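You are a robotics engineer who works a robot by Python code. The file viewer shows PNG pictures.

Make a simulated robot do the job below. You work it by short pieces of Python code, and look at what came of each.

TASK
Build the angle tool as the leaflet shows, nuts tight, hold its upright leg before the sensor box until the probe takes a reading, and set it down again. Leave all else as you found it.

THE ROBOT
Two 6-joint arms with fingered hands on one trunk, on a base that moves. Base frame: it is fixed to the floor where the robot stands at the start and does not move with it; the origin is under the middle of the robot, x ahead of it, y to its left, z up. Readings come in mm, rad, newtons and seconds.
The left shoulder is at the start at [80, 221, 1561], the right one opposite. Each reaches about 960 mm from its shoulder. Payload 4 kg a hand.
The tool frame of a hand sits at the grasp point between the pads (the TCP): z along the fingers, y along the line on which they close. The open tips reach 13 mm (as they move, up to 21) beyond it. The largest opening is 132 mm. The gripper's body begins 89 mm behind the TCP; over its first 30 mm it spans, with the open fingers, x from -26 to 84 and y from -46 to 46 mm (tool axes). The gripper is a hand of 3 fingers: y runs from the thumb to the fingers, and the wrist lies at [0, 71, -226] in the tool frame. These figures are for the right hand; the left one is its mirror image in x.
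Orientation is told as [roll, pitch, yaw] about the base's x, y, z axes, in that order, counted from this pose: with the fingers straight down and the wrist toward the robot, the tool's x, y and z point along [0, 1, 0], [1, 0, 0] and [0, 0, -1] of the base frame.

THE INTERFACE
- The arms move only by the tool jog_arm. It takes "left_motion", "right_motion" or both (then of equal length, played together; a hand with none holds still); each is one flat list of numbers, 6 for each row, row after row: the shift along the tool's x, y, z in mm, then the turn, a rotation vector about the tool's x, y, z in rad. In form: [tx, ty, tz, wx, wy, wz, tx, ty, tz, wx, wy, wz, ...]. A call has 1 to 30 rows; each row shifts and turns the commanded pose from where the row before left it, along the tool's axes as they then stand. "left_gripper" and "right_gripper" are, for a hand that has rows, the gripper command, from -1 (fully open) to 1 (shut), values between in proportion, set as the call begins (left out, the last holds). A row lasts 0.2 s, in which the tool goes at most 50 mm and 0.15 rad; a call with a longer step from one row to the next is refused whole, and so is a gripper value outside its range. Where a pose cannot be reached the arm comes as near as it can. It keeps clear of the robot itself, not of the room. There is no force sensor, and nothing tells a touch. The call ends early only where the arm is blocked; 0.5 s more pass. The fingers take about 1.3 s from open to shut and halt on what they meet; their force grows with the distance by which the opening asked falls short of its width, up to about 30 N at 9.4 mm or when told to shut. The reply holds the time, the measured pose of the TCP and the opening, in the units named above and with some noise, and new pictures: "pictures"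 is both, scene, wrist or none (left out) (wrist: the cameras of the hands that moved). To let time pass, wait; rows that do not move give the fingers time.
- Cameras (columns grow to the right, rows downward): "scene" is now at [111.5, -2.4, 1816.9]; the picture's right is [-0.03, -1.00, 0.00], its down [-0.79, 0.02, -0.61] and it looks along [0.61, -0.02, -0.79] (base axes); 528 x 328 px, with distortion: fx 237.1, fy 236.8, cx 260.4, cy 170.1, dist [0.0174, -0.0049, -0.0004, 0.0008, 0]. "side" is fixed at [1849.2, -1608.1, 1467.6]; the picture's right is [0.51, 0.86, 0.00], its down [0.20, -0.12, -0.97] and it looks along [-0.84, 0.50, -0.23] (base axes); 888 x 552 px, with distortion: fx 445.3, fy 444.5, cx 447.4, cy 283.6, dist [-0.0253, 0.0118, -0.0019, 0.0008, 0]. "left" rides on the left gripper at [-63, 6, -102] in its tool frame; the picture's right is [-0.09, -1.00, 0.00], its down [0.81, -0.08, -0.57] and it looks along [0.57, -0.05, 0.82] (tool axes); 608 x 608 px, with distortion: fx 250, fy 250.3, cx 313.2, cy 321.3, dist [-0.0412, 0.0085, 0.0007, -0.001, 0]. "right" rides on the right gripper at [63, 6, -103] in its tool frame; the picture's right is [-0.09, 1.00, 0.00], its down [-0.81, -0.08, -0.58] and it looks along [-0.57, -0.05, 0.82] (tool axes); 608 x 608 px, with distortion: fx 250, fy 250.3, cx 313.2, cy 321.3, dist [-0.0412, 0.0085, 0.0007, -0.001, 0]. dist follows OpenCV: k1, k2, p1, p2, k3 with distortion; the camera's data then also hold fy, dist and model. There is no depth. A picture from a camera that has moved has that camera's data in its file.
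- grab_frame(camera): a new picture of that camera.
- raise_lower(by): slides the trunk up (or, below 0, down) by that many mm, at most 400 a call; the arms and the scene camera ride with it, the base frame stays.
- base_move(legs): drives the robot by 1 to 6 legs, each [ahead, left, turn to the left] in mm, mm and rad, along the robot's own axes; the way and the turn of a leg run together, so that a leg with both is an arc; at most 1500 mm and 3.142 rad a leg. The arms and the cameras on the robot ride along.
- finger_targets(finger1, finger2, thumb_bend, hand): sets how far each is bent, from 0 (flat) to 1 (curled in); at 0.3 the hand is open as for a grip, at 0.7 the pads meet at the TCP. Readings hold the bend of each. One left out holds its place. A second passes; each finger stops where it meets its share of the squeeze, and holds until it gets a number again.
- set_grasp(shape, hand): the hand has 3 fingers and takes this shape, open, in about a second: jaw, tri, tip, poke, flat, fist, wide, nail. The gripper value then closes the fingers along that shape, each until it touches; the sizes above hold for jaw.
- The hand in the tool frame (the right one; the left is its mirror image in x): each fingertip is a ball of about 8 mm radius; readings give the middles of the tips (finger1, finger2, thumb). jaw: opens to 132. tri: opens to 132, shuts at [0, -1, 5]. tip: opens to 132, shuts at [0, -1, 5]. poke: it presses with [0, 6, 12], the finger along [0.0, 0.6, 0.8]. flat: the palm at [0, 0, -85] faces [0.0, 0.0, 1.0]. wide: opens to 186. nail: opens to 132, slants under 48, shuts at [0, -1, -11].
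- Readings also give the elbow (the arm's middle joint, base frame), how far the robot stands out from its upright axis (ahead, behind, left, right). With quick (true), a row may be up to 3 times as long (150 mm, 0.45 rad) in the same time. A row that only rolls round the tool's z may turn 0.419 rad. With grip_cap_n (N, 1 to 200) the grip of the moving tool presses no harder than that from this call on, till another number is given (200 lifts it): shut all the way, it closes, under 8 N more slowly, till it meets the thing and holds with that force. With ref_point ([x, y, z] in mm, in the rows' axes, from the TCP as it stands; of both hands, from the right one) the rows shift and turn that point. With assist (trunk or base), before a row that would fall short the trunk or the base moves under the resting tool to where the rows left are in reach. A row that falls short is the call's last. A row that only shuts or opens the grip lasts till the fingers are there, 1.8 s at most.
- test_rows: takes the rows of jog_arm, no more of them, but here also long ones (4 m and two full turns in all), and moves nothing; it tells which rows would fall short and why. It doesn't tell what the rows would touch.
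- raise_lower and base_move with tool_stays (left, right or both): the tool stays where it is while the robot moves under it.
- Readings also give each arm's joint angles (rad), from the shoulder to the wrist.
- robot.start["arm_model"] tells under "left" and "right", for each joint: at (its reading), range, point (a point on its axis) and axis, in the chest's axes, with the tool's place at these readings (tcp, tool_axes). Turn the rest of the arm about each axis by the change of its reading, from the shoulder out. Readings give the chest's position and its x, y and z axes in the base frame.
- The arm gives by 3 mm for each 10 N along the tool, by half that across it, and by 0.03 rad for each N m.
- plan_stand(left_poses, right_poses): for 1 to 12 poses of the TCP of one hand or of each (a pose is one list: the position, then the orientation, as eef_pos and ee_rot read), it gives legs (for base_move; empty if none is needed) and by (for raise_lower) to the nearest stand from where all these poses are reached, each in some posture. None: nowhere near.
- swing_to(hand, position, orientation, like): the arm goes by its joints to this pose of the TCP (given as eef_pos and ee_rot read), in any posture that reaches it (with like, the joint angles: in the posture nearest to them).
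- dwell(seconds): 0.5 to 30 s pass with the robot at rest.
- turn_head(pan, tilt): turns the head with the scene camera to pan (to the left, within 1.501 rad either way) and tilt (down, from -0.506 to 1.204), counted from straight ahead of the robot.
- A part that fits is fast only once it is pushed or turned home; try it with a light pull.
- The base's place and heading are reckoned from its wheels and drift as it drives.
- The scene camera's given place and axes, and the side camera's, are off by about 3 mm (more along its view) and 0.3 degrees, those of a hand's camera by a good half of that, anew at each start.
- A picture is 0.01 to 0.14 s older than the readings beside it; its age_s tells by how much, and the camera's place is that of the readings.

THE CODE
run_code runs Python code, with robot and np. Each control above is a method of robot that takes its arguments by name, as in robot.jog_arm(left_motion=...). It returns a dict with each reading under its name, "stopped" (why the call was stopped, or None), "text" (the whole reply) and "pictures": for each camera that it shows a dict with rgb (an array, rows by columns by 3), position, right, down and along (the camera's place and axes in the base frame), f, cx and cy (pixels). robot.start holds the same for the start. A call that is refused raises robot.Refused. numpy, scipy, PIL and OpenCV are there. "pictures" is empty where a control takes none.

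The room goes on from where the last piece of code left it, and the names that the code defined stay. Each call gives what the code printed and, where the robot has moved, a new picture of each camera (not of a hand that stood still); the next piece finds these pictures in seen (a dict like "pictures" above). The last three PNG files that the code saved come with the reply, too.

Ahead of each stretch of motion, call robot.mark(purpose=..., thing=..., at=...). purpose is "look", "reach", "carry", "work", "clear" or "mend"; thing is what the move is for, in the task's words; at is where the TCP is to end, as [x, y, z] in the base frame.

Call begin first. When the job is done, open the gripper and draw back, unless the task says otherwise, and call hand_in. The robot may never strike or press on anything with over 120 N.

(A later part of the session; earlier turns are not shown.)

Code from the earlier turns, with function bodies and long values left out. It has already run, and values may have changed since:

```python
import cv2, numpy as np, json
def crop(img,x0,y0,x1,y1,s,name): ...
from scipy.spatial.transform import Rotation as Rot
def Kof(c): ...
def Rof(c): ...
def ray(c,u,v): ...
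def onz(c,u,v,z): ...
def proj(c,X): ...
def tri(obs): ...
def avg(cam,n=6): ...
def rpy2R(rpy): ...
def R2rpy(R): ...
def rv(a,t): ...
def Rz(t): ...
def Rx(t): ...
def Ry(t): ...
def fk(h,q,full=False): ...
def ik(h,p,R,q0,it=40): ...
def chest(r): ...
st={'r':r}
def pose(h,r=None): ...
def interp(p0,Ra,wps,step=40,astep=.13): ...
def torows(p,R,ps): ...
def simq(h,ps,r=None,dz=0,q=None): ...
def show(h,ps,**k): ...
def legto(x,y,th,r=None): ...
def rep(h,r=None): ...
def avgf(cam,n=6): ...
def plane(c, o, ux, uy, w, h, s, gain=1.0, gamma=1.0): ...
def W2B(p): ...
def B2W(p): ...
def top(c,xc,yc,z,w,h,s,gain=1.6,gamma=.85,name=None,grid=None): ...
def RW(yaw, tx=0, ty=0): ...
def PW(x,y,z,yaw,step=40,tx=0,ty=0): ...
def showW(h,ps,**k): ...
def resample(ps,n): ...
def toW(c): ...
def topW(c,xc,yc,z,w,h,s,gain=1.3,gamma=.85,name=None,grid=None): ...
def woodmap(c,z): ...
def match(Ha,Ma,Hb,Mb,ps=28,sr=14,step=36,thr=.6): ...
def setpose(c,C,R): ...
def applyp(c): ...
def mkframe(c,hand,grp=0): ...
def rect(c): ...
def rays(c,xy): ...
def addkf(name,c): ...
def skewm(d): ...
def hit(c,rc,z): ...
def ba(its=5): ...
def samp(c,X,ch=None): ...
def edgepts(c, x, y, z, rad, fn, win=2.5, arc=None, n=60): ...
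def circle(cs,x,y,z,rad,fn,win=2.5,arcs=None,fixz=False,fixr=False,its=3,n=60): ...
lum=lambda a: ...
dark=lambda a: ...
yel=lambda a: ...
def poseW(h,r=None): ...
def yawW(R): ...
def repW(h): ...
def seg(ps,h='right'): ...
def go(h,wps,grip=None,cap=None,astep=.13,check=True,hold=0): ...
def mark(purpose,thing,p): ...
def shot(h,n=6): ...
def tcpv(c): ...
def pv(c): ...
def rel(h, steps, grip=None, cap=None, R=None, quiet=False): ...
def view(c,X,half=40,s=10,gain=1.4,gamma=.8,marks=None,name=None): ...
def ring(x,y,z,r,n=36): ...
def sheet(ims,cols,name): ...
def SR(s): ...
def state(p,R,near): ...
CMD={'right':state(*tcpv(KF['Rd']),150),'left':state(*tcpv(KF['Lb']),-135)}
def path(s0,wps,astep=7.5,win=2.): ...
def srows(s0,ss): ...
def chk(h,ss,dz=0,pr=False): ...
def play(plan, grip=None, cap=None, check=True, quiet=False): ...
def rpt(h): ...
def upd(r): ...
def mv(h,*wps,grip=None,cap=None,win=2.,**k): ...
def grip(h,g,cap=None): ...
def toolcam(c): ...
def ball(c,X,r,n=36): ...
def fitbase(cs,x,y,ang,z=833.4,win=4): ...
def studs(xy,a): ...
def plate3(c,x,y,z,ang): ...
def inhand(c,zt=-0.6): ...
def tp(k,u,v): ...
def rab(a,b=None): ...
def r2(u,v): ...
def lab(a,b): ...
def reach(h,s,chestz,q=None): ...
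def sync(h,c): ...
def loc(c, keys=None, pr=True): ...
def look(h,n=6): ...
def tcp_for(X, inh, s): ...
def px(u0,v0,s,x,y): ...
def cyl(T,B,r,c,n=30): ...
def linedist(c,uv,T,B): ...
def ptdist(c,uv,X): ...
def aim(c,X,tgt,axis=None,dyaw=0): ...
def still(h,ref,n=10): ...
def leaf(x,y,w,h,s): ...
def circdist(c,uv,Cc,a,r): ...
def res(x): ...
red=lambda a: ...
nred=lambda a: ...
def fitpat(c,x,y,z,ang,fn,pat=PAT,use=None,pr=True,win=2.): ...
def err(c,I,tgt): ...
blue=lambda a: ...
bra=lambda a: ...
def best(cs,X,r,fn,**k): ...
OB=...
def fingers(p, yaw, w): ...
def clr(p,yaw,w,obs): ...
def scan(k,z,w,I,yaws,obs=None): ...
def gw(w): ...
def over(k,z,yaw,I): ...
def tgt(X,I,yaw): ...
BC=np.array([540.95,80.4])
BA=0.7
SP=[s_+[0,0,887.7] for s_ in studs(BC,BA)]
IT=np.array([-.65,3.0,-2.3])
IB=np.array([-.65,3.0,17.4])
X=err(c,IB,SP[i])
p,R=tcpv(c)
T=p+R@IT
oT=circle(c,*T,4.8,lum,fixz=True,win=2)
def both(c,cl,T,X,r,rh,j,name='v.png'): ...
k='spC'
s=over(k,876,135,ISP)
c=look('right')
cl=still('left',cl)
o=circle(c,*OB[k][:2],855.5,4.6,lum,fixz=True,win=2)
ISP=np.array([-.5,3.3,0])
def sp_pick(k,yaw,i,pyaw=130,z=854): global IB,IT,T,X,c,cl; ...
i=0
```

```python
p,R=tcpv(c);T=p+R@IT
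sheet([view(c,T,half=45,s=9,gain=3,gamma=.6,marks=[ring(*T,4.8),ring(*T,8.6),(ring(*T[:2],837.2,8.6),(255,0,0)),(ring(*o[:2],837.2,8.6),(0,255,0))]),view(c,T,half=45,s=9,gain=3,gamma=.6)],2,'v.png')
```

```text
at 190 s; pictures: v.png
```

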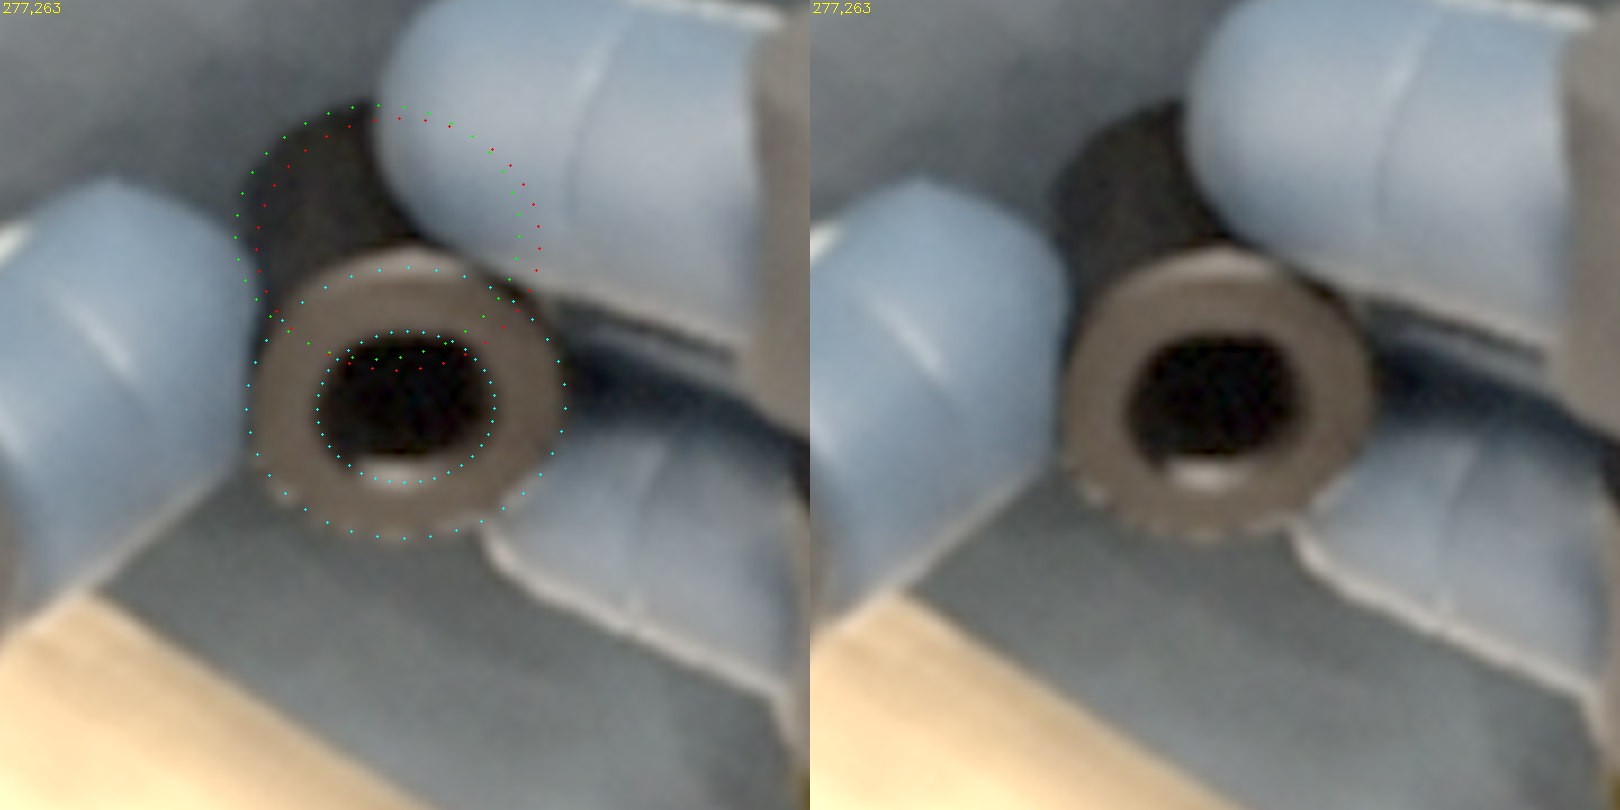

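```python
def aimI(IB,IT,X,yaw):
    # state that stands the in-hand axis IB->IT upright with IB at X
    R=SR([0,0,0,yaw,0,0]);a=R@(IT-IB);a/=np.linalg.norm(a);w=np.cross(a,[0,0,1.]);n=np.linalg.norm(w)
    Q=Rot.from_rotvec(w/n*np.arccos(a[2])).as_matrix() if n>1e-6 else np.eye(3)
    return state(np.array(X)-Q@R@IB,Q@R,yaw)
def sp_meas(pr=True):
    global IT,IB,X,T
    p,R=tcpv(c);t=inhand(c);F=np.array([1,-1,-1.])
    oT=circle(t,*(IT*F),4.8,lum,fixz=True,win=2)
    oB=circle(t,*(IB*F),8.6,lum,fixz=True,fixr=True,win=1.8,arcs=(5,85))
    if pr: print('top',oT,'bottom',oB)
    return oT[:3]*F,oB[:3]*F
IB=R.T@(np.r_[o[:2],837.4]-p);IT=IT+[.3,0,0];print(IT,IB);print(sp_meas())
sync('right',c);k='spC';del OB[k]
s=aimI(IB,IT,SP[i]+[0,0,3],130);print(s)
def carry(s,thing,zend,lift=20,ym=-15):
    mark('carry',thing,[*s[:2],zend]);s0=CMD['right']
    m=s0+(s-s0)*(s0[1]-ym)/(s0[1]-s[1]);m[2]=s[2]+5
    mv('right',dict(d=[0,0,lift],v=14),dict(p=m,v=45),dict(p=s+[0,0,4,0,0,0],v=35),dict(p=s,v=6))
carry(s,'black spacer',863)
c=look('right');cl=still('left',cl);p,R=tcpv(c)
a_,b_=sp_meas();print(a_,b_)
X=err(c,IB,SP[i]);T=p+R@IT
def both(c,cl,T,X,r,rh,j,name='v.png'):
    sheet([view(c,T,half=45,s=8,gain=2.4,gamma=.65,marks=[ring(*T,rh),ring(*T,r),(ring(*X,r),(0,255,0)),(ring(*SP[j],4),(255,0,0))]),view(cl,X,half=36,s=10,gain=2.2,gamma=.7,marks=[cyl(T,X,r,cl),(cyl(SP[j],SP[j]-[0,0,40],4,cl),(255,0,0))])],2,name)
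both(c,cl,T,X,8.6,4.8,i)
```

```text
[-2.51  4.17 -0.27] [-1.94  3.04 17.84]
top [-2.83 -4.16  0.27  4.95  0.13 60.  ] bottom [ -1.59  -3.   -17.84   8.6    0.06  60.  ]
(array([-2.83,  4.16, -0.27]), array([-1.59,  3.  , 17.84]))
[567.35 103.94 908.25 129.97   3.9    0.89]
right t 192.9 cmd [567.35 103.94 908.25 129.97   3.9    0.89] read-cmd [ 0.75 -0.5   0.85  0.05  0.28  0.01] w 10.4 tips [[11.4, 10.9, 3.7], [-11.9, 13.5, 6.0], [-0.5, -13.0, 4.2]]
loc n 650 err [0.05 0.12] sd [0.05 0.05 0.04 0.17 0.18 0.12]
vis right [566.41 103.53 909.73] [ -1.92  -3.83 130.15] d [-0.45 -0.25  0.36 -0.07  0.61 -0.02]
top [-2.82 -3.68  0.27  5.03  0.13 60.  ] bottom [ -1.58  -2.8  -17.84   8.6    0.06  60.  ]
[-2.82  3.68 -0.27] [-1.58  2.8  17.84]
part [565.63 108.38 892.21] off [-0.98 -0.33]
at 193 s; pictures: scene, right, side, v.png
```

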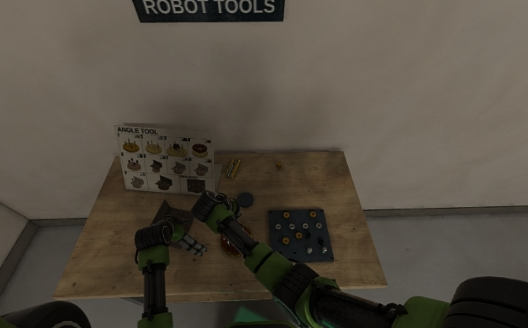

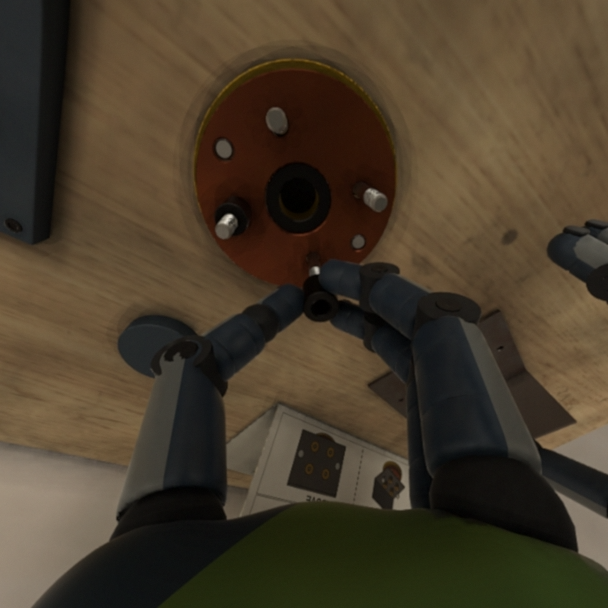

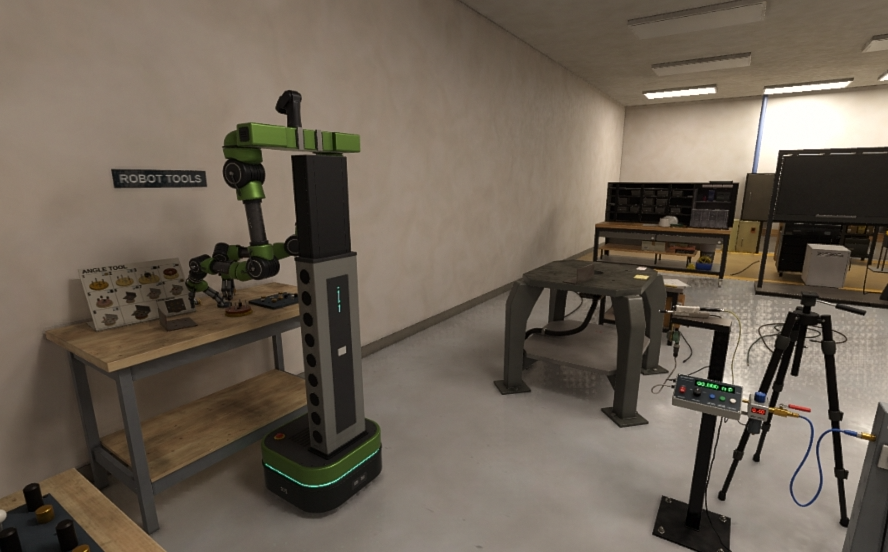

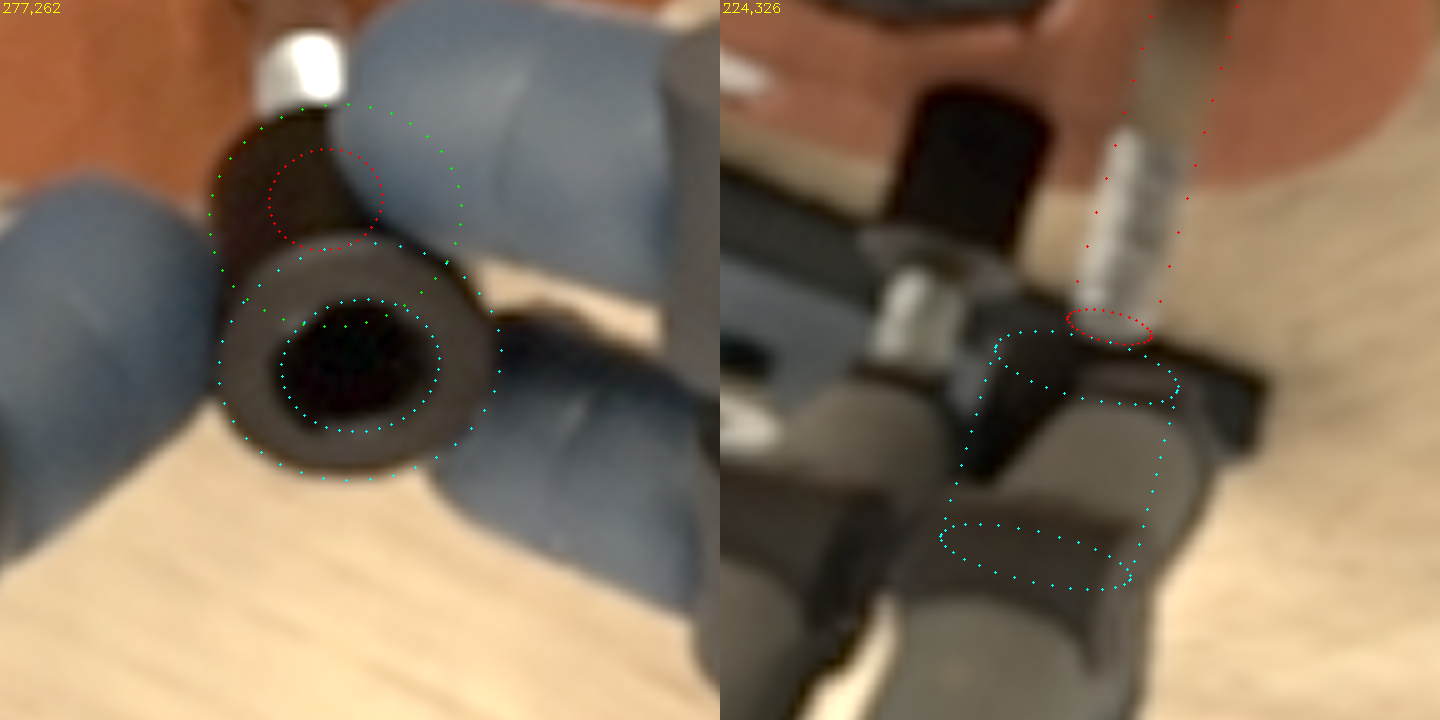

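```python
IT=a_+[.3,0,0];IB=b_+[-.15,0,0]
def sp_insert(i):
    global c,cl,X,T
    sync('right',c);s=aimI(IB,IT,SP[i]+[0,0,1.2],CMD['right'][3])
    mv('right',dict(p=s,v=1.8),dict(d=[0,0,-8],v=3))
    c=look('right');a,b=sp_meas();X=err(c,IB,SP[i]);p,R=tcpv(c);T=p+R@IT
    if not(np.linalg.norm(a[:2]-IT[:2])<1.0 and X[2]<884.5):
        cl=still('left',cl);both(c,cl,T,X,8.6,4.8,i);raise Exception('check')
    dxy=np.clip(SP[i][:2]-X[:2],-.6,.6)
    mv('right',dict(d=[*dxy,847.2-X[2]],v=10))
    mark('clear','black spacer',[*CMD['right'][:2],908]);grip('right',gw(24))
def goto(k,yaw,thing,I,zh=876,zg=854,zup=909,g=None):
    s=over(k,zh,yaw,I);mark('reach',thing,[*s[:2],zg]);s0=CMD['right'].copy();s0[2]=zup
    m=s0+(s-s0)*(s0[1]+15)/(s0[1]-s[1]);m[2]=zup
    mv('right',dict(z=zup,v=22),dict(p=m,v=45),dict(p=s+[0,0,12,0,0,0],v=45),dict(p=s,v=15),grip=g)
sp_insert(i)
k='spA';goto(k,102,'black spacer',ISP,zh=884)
c=look('right');cl=still('left',cl)
o=circle(c,*OB[k][:2],855.5,4.6,lum,fixz=True,win=2);print(o)
sheet([view(c,[*OB[k][:2],855],half=50,s=8,gain=2.2,gamma=.7,marks=[ring(*o[:4]),ring(*o[:3],8.6),ring(*o[:2],837,8.6)]),view(cl,SP[i]-[0,0,25],half=40,s=10,gain=2.2,gamma=.7,marks=[cyl(np.r_[SP[i][:2],863.4],np.r_[SP[i][:2],845.4],8.6,cl)])],2,'v.png')
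```

```text
right t 194.4 cmd [567.04 104.31 898.49 130.05   3.73  -0.13] read-cmd [ 0.93  2.04 -0.49  0.07 -0.16  0.07] w 10.6 tips [[11.5, 10.9, 5.3], [-12.3, 13.7, 4.7], [-0.3, -13.2, 3.2]]
loc n 629 err [0.04 0.11] sd [0.05 0.05 0.04 0.17 0.17 0.12]
vis right [567.29 105.39 898.75] [ -2.35  -2.68 130.15] d [-0.31 -0.45 -0.24  1.82 -0.83  2.21]
top [-3.16 -3.49  0.27  4.96  0.16 60.  ] bottom [ -1.46  -2.59 -17.84   8.6    0.08  60.  ]
part [566.83 109.75 881.14] off [0.22 1.03]
right t 196.1 cmd [566.82 103.71 864.55 130.05   3.73  -0.13] read-cmd [ 2.11  0.64  0.15  0.07 -0.16  0.07] w 10.9 tips [[11.5, 10.9, 5.3], [-12.3, 13.7, 4.7], [-0.3, -13.2, 3.2]]
right t 197.3 cmd [566.82 103.71 864.55 130.05   3.73  -0.13] read-cmd [ 1.29  1.42 -1.15  0.07 -0.16  0.07] w 24.4 tips [[11.7, 18.3, 4.6], [-11.8, 19.9, 4.9], [-0.2, -21.4, 4.1]]
right t 200.4 cmd [ 516.4  -256.53  884.    102.      0.      0.  ] read-cmd [ 0.6   0.15 -1.2  -0.07  0.11  0.02] w 24.7 tips [[12.0, 19.5, 5.4], [-11.8, 19.9, 4.9], [-0.2, -21.4, 4.1]]
loc n 224 err [0.06 0.09] sd [0.07 0.11 0.07 0.39 0.3  0.23]
vis right [ 514.76 -255.52  882.76] [  0.06  -0.04 101.9 ] d [ 0.25  1.05  0.54  1.57 -2.28 -0.17]
[ 516.12 -253.21  855.5     4.53    0.2    60.  ]
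at 200 s; pictures: scene, right, side, v.png
```

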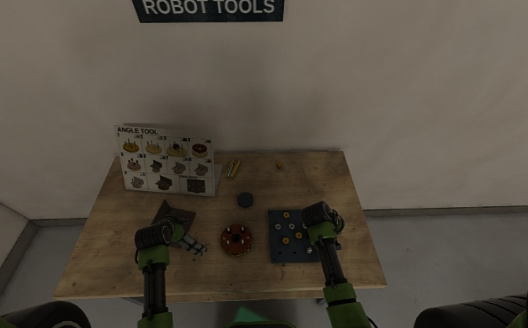

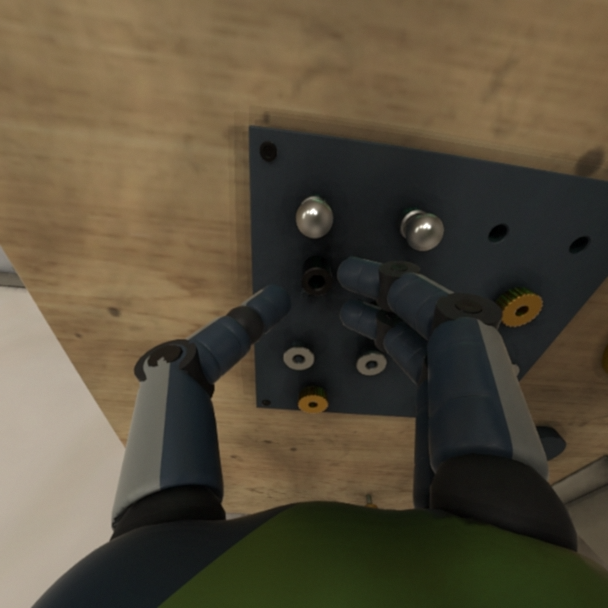

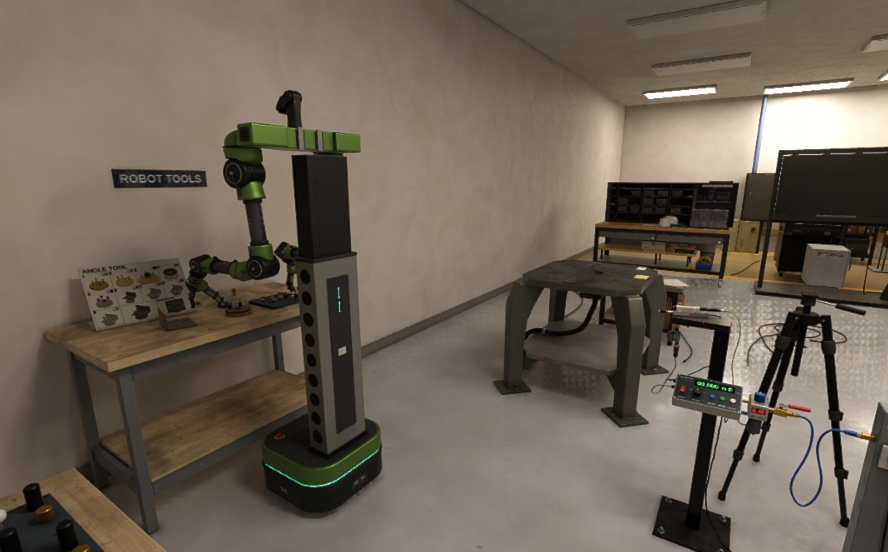

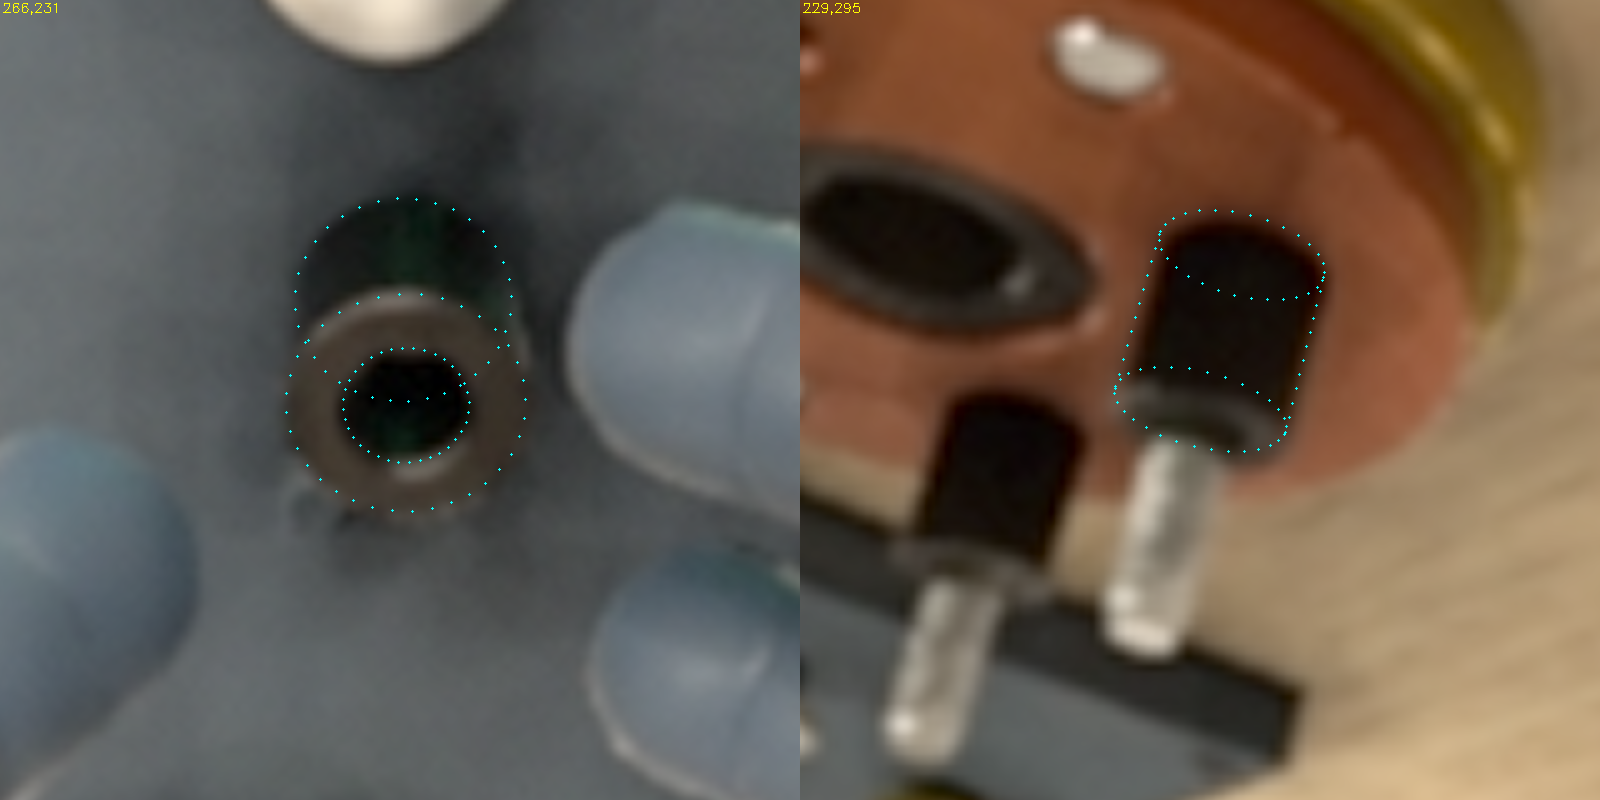

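```python
cBall1=c
def sp_pick(k,yaw,i,pyaw=130,z=853.5):
    global c,cl,IT,IB,X,T
    sync('right',c);OB[k]=(o[0],o[1],8.8,856)
    s=over(k,z,yaw,ISP);mv('right',dict(p=s,v=12));grip('right',gw(5),8)
    c=look('right');p,R=tcpv(c);IT=R.T@(o[:3]-p);IB=R.T@(np.r_[o[:2],837.4]-p);print('was',IT,IB)
    a,b=sp_meas();IT=a+[.3,0,0]
    if np.linalg.norm(b-IB)<2.5: IB=b+[-.15,0,0]
    if not(8<st['r']['right_grip_width']<14 and np.linalg.norm(IT[:2]-ISP[:2])<3.5 and np.linalg.norm((IT-IB)[:2])<2.2):
        X=p+R@IB;T=p+R@IT;both(c,cl,T,X,8.6,4.8,i);raise Exception('check')
    sync('right',c);del OB[k]
    s=aimI(IB,IT,SP[i]+[0,0,3],pyaw);carry(s,'black spacer',863,lift=24)
    c=look('right');cl=still('left',cl);p,R=tcpv(c)
    a,b=sp_meas();IT=a+[.3,0,0];IB=b+[-.15,0,0]
    X=err(c,IB,SP[i]);T=p+R@IT;both(c,cl,T,X,8.6,4.8,i)
i=2;sp_pick('spA',102,i,133)
```

```text
right t 201.8 cmd [ 516.32 -256.54  853.5   102.      0.      0.  ] read-cmd [ 2.91 -0.14  0.7  -0.07  0.09  0.14] w 24.7 tips [[12.0, 19.5, 5.4], [-11.8, 19.9, 4.9], [-0.2, -21.4, 4.1]]
right t 203.3 cmd [ 516.32 -256.54  853.5   102.      0.      0.  ] read-cmd [ 2.77 -0.18  0.3  -0.07 -0.02  0.11] w 10.2 tips [[12.1, 12.9, 5.1], [-12.0, 12.8, 5.0], [-0.2, -12.1, 2.9]]
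loc n 177 err [0.05 0.09] sd [0.08 0.11 0.1  0.38 0.38 0.36]
vis right [ 517.27 -256.98  854.39] [  0.09   0.   101.93] d [-0.72  0.07  0.29  2.11 -0.44  0.24]
was [ 0.35  3.93 -1.11] [ 0.32  3.93 16.99]
top [ 0.14 -4.41  1.11  4.58  0.21 60.  ] bottom [  0.43  -3.78 -16.99   8.6    0.06  60.  ]
right t 206.4 cmd [517.9  105.18 907.55 132.98   1.11   1.74] read-cmd [ 1.93  0.07 -1.05 -0.06 -0.09 -0.39] w 9.9 tips [[12.1, 12.9, 5.1], [-12.0, 12.8, 5.0], [-0.2, -12.1, 2.9]]
loc n 618 err [0.04 0.11] sd [0.04 0.06 0.04 0.19 0.16 0.13]
vis right [519.54 105.33 907.43] [  0.41  -1.71 132.97] d [ 0.77  0.17  0.02  1.48 -0.2   0.22]
top [ 0.22 -4.49  1.11  4.67  0.16 60.  ] bottom [  0.08  -3.67 -16.99   8.6    0.03  60.  ]
part [516.66 108.35 890.55] off [2.05 0.27]
at 206 s; pictures: scene, right, side, v.png
```

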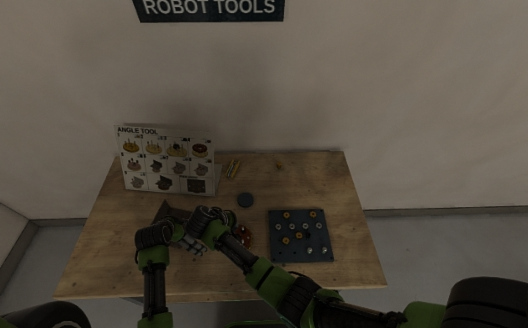

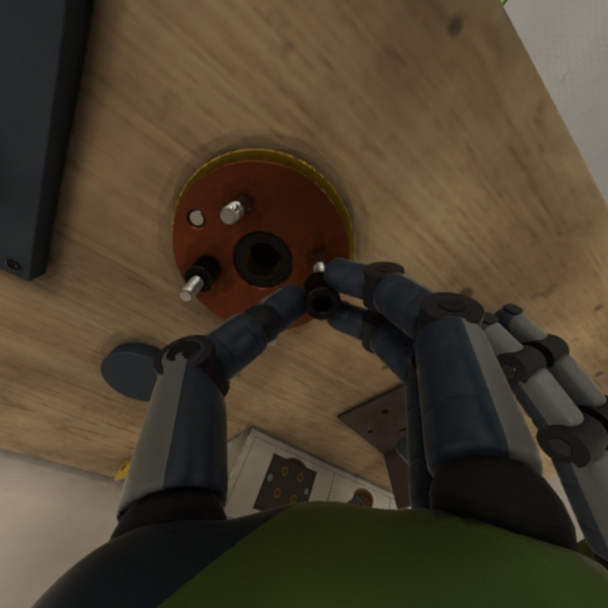

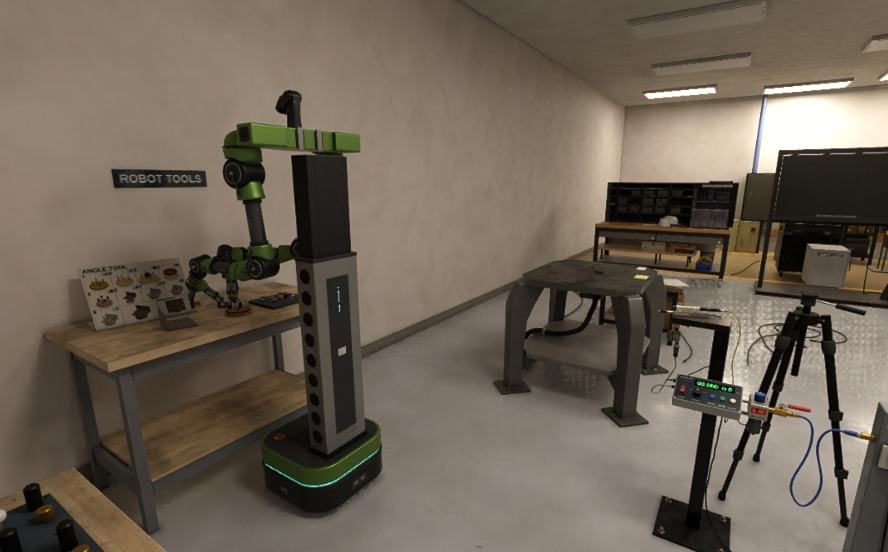

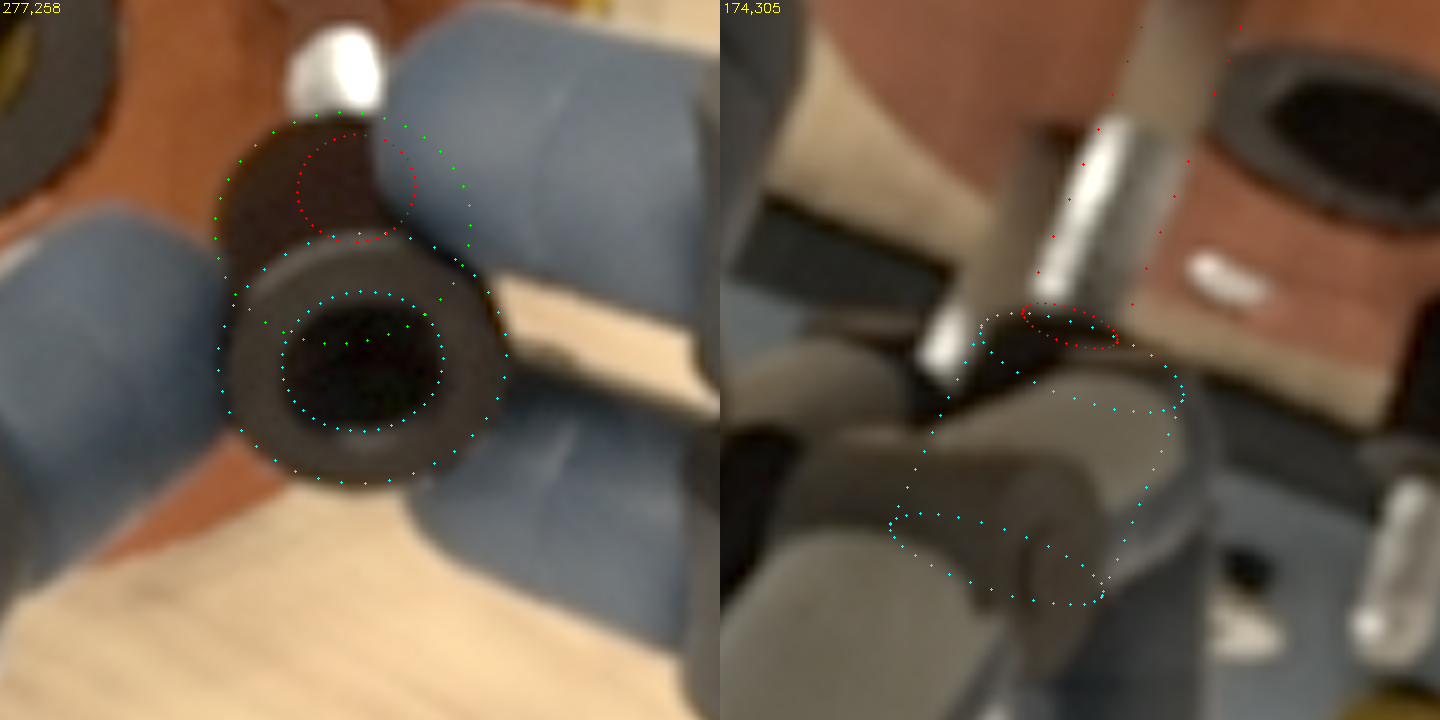

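```python
IT=np.array([.15,4.45,-1.1]);IB=np.array([0,3.8,17.])
sp_insert(i)
scan('spB',857,20,ISP,range(148,170,2))
```

```text
right t 208.0 cmd [517.72 104.95 897.75 132.94   1.18   1.75] read-cmd [-1.36  0.81 -1.35 -0.08  0.1   0.07] w 10.0 tips [[12.1, 12.9, 5.1], [-11.9, 12.2, 4.7], [-0.2, -11.1, 3.7]]
loc n 605 err [0.04 0.12] sd [0.04 0.06 0.04 0.19 0.16 0.13]
vis right [516.63 105.49 897.76] [  0.52  -2.21 132.89] d [ 0.01 -1.04  0.49 -0.16  0.41  0.32]
top [-0.63 -4.35  1.1   5.07  0.16 60.  ] bottom [  0.26  -3.47 -17.     8.6    0.04  60.  ]
part [513.48 108.64 880.92] off [-1.13  0.56]
right t 209.6 cmd [518.32 104.39 864.03 132.94   1.18   1.75] read-cmd [-0.6   0.53  0.47 -0.09  0.19  0.15] w 9.9 tips [[12.1, 12.9, 5.1], [-11.9, 12.2, 4.7], [-0.2, -11.1, 3.7]]
right t 210.8 cmd [518.32 104.39 864.03 132.94   1.18   1.75] read-cmd [-0.64  0.44  0.37 -0.09  0.19  0.15] w 23.6 tips [[11.9, 20.6, 5.1], [-11.9, 19.4, 5.0], [0.0, -20.9, 3.9]]
spB 857 20 148:0.4 150:1.0 152:1.5 154:2.1 156:2.7 158:3.4 160:3.4 162:2.8 164:2.3 166:1.8 168:1.3
at 211 s; pictures: scene, right, side
```

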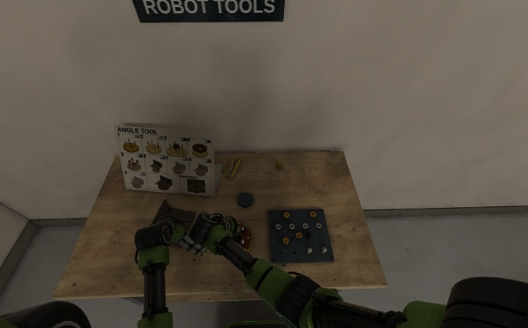

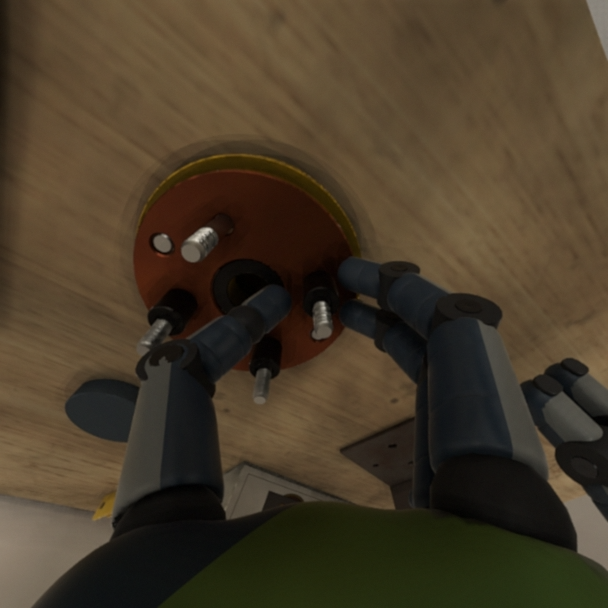

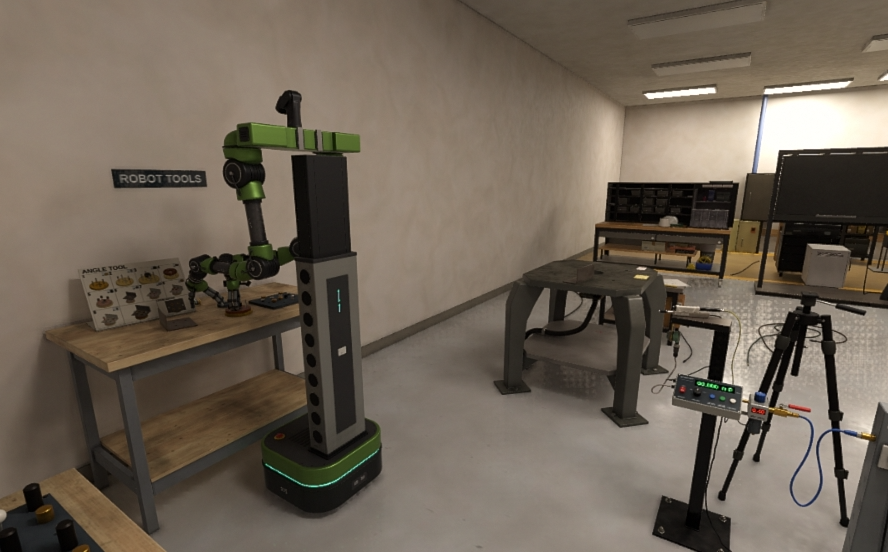

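```python
cThr=look('right',16)
k='spB';goto(k,159,'black spacer',ISP,zh=876,zg=856,g=gw(20.5))
c=look('right');cl=still('left',cl)
o=circle(c,*OB[k][:2],855.5,4.6,lum,fixz=True,win=2);print(o)
sheet([view(c,[*OB[k][:2],855],half=50,s=8,gain=2.2,gamma=.7,marks=[ring(*o[:4]),ring(*o[:3],8.6),ring(*o[:2],837,8.6)]),view(cThr,SP[3]-[0,0,10],half=33,s=12,gain=1.3,gamma=.9,marks=[(ring(*SP[3],2.8),(255,0,0))]+[np.r_[SP[3][:2],z] for z in (887.7,882.7,877.7,872.7,867.7)])],2,'v.png')
```

```text
loc n 518 err [0.04 0.12] sd [0.04 0.06 0.04 0.2  0.15 0.16]
vis right [516.71 105.24 864.81] [  0.53  -2.24 132.92] d [-0.03 -0.44  0.85  1.28 -0.53  0.59]
right t 213.6 cmd [ 546.3  -209.45  876.    159.      0.      0.  ] read-cmd [-0.51 -0.09 -1.    0.11 -0.06  0.33] w 20.2 tips [[11.4, 19.5, 5.0], [-11.5, 18.2, 4.5], [-0.5, -20.2, 4.9]]
loc n 348 err [0.04 0.08] sd [0.07 0.1  0.04 0.39 0.15 0.18]
vis right [ 545.02 -208.84  875.89] [  0.2   -0.2  158.97] d [-0.56  0.85  0.12 -0.28  0.21 -1.67]
[ 543.49 -207.74  855.5     4.66    0.19   60.  ]
at 214 s; pictures: scene, right, side, v.png
```

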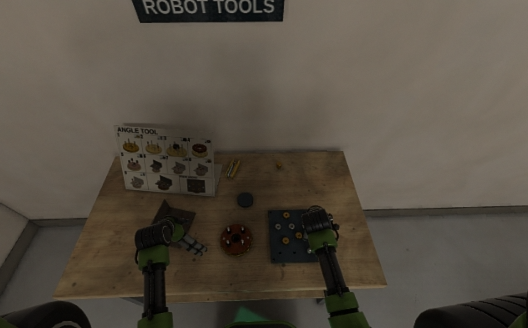

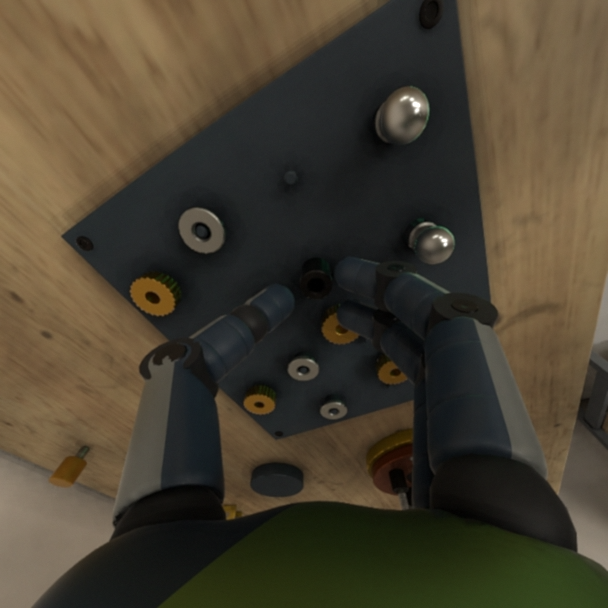

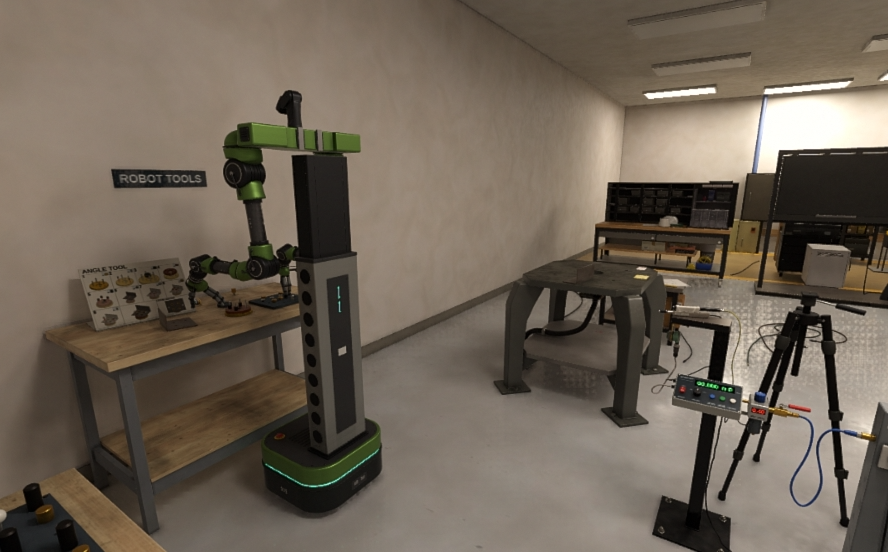

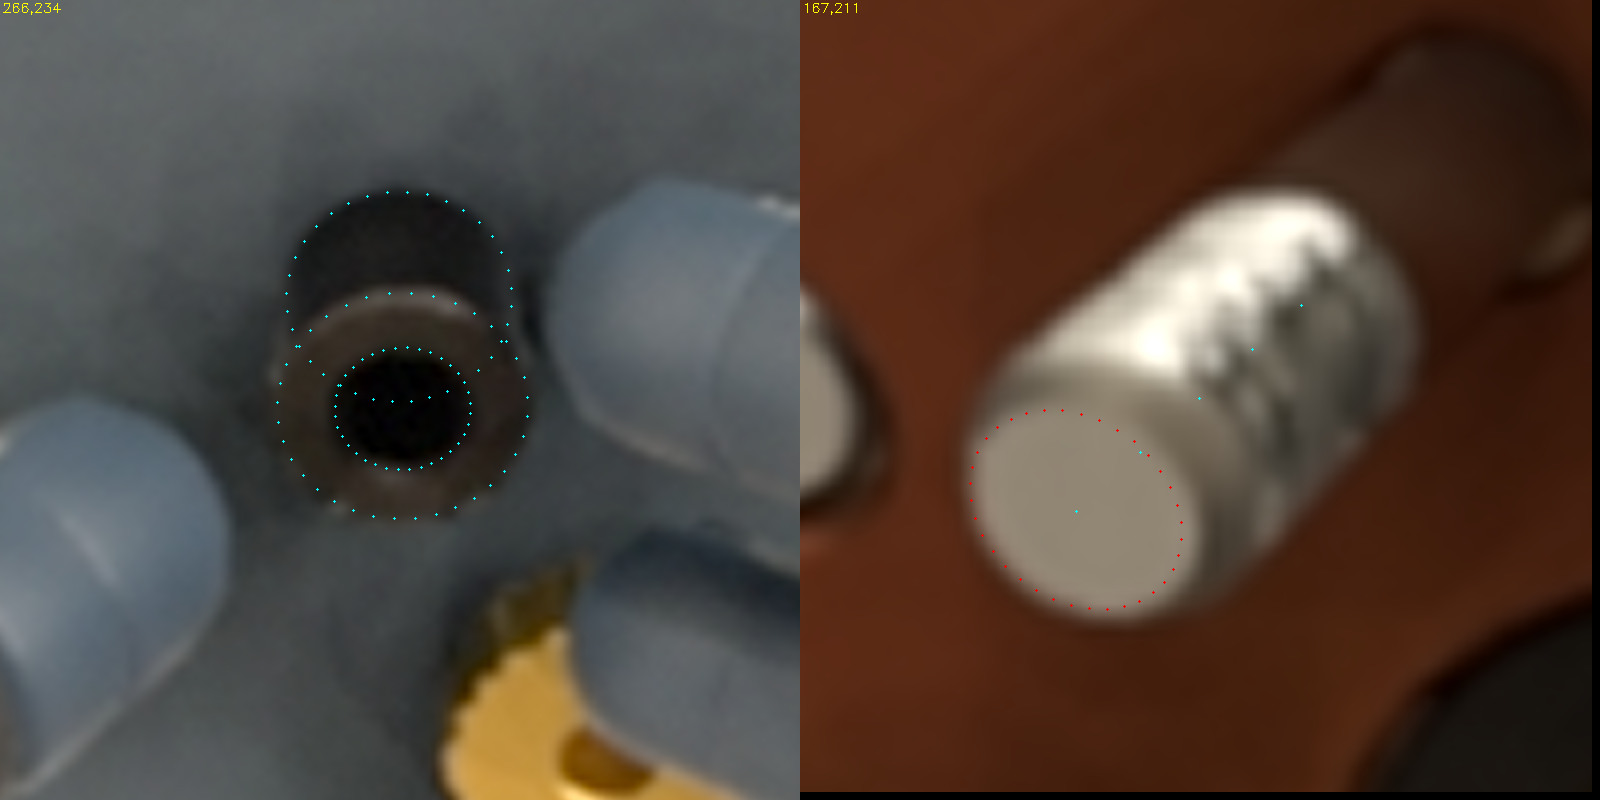

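```python
cBall2=c
i=3;sp_pick('spB',159,i,140,z=855.5)
```

```text
right t 214.9 cmd [ 546.39 -209.39  855.5   159.      0.      0.  ] read-cmd [ 1.66  0.44 -1.1  -0.12  0.39 -0.27] w 20.2 tips [[11.4, 19.5, 5.0], [-11.5, 18.2, 4.5], [-0.5, -20.2, 4.9]]
right t 216.2 cmd [ 546.39 -209.39  855.5   159.      0.      0.  ] read-cmd [ 1.97  0.39 -1.2  -0.12  0.49 -0.31] w 9.7 tips [[12.8, 12.8, 4.8], [-12.0, 11.8, 5.2], [-0.1, -12.8, 4.2]]
loc n 287 err [0.04 0.08] sd [0.08 0.1  0.05 0.42 0.15 0.22]
vis right [ 546.57 -208.42  855.51] [ -0.37   0.18 158.94] d [ 0.94 -0.07 -0.51  0.81  1.42  0.57]
was [0.47 3.12 0.  ] [ 0.59  3.18 18.1 ]
top [ 0.08 -4.22 -0.    4.62  0.09 60.  ] bottom [  0.31  -3.32 -18.1    8.6    0.06  57.  ]
right t 218.8 cmd [518.77  49.66 908.61 139.97   1.33   2.64] read-cmd [-1.08 -0.01 -1.21  0.39 -0.11 -0.08] w 10.3 tips [[11.7, 11.8, 5.7], [-12.0, 11.8, 5.2], [0.0, -13.0, 3.3]]
loc n 578 err [0.04 0.11] sd [0.05 0.05 0.05 0.19 0.16 0.13]
vis right [517.22  49.56 907.87] [  0.74  -2.76 140.31] d [ 0.63 -1.43 -0.54 -0.01 -2.15  0.46]
top [-0.17 -4.3  -0.    4.72  0.16 60.  ] bottom [  0.08  -3.24 -18.1    8.6    0.02  20.  ]
part [513.96  52.05 889.95] off [-1.33 -0.03]
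at 219 s; pictures: scene, right, side, v.png
```

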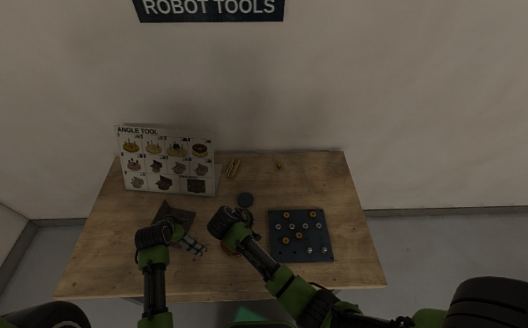

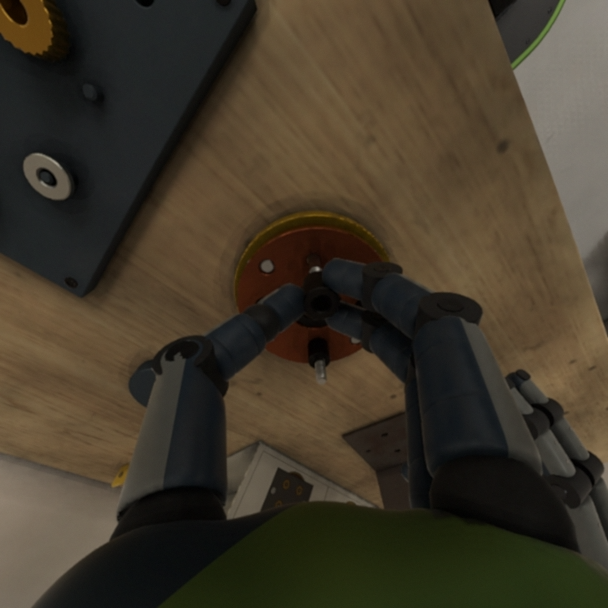

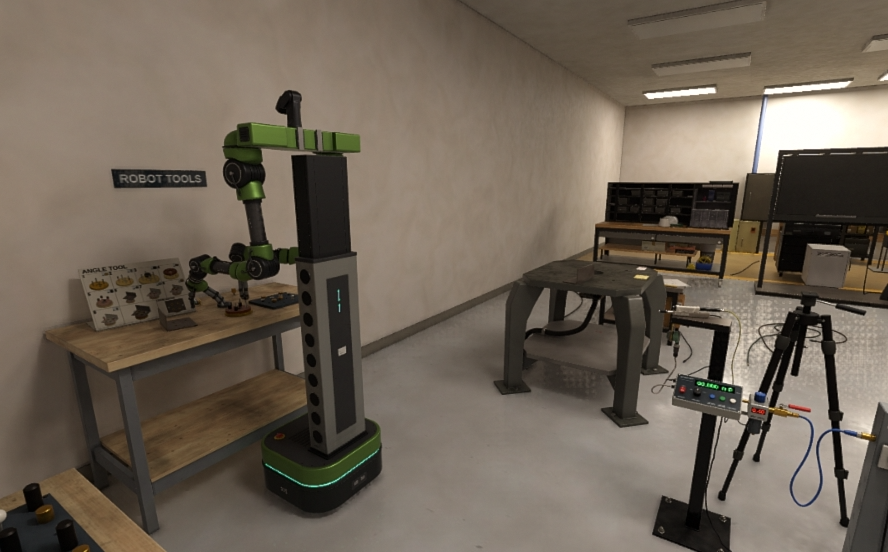

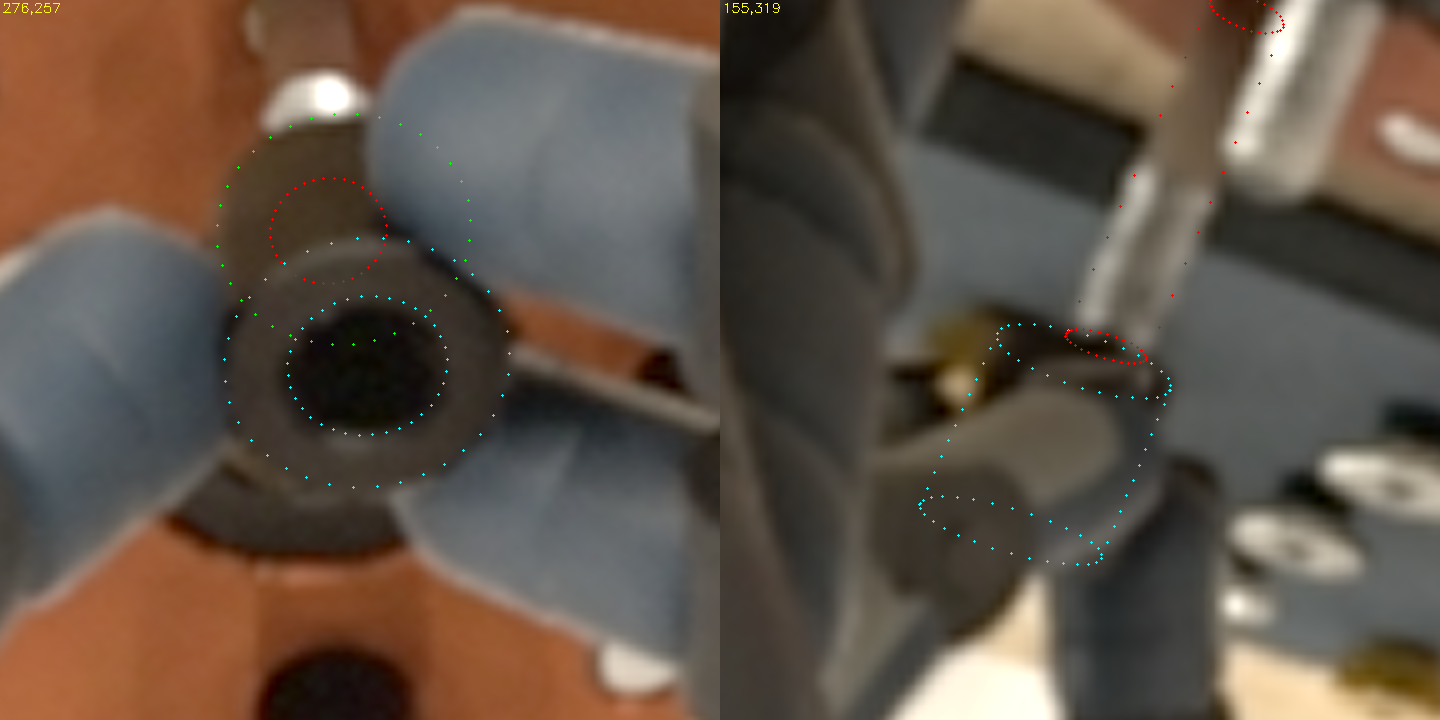

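```python
IT=np.array([-.4,4.2,0]);IB=np.array([-.2,3.4,18.1])
sp_insert(i)
c=look('right');cl=still('left',cl)
```

```text
right t 220.3 cmd [518.27  49.1  898.83 140.28   2.1    1.54] read-cmd [ 1.83  0.39  0.47 -0.52  0.02  0.34] w 10.3 tips [[11.9, 12.9, 5.1], [-12.0, 11.8, 5.2], [0.3, -12.6, 3.0]]
loc n 546 err [0.04 0.1 ] sd [0.05 0.05 0.05 0.19 0.17 0.13]
vis right [519.23  48.72 899.74] [ -0.4   -2.79 139.9 ] d [ 0.5  -0.67  0.58  0.74 -0.92 -0.72]
top [-0.31 -4.61 -0.    4.55  0.23 60.  ] bottom [  0.09  -4.11 -18.1    8.6    0.11  60.  ]
part [516.17  51.72 881.83] off [ 0.88 -0.36]
right t 221.8 cmd [517.67  49.46 864.2  140.28   2.1    1.54] read-cmd [ 2.06 -0.46 -0.1  -0.52  0.02  0.34] w 10.2 tips [[11.9, 12.9, 5.1], [-12.0, 11.8, 5.2], [0.3, -12.6, 3.0]]
right t 222.9 cmd [517.67  49.46 864.2  140.28   2.1    1.54] read-cmd [ 2.32 -0.6  -0.2  -0.52  0.06  0.31] w 24.2 tips [[12.0, 19.8, 4.8], [-12.5, 18.9, 5.5], [-0.5, -20.2, 3.7]]
loc n 483 err [0.05 0.12] sd [0.04 0.05 0.05 0.18 0.15 0.14]
vis right [519.13  49.13 865.03] [ -0.43  -2.72 139.9 ] d [ 0.04 -1.44  1.03  1.17 -0.22  1.58]
at 223 s; pictures: scene, right, side
```

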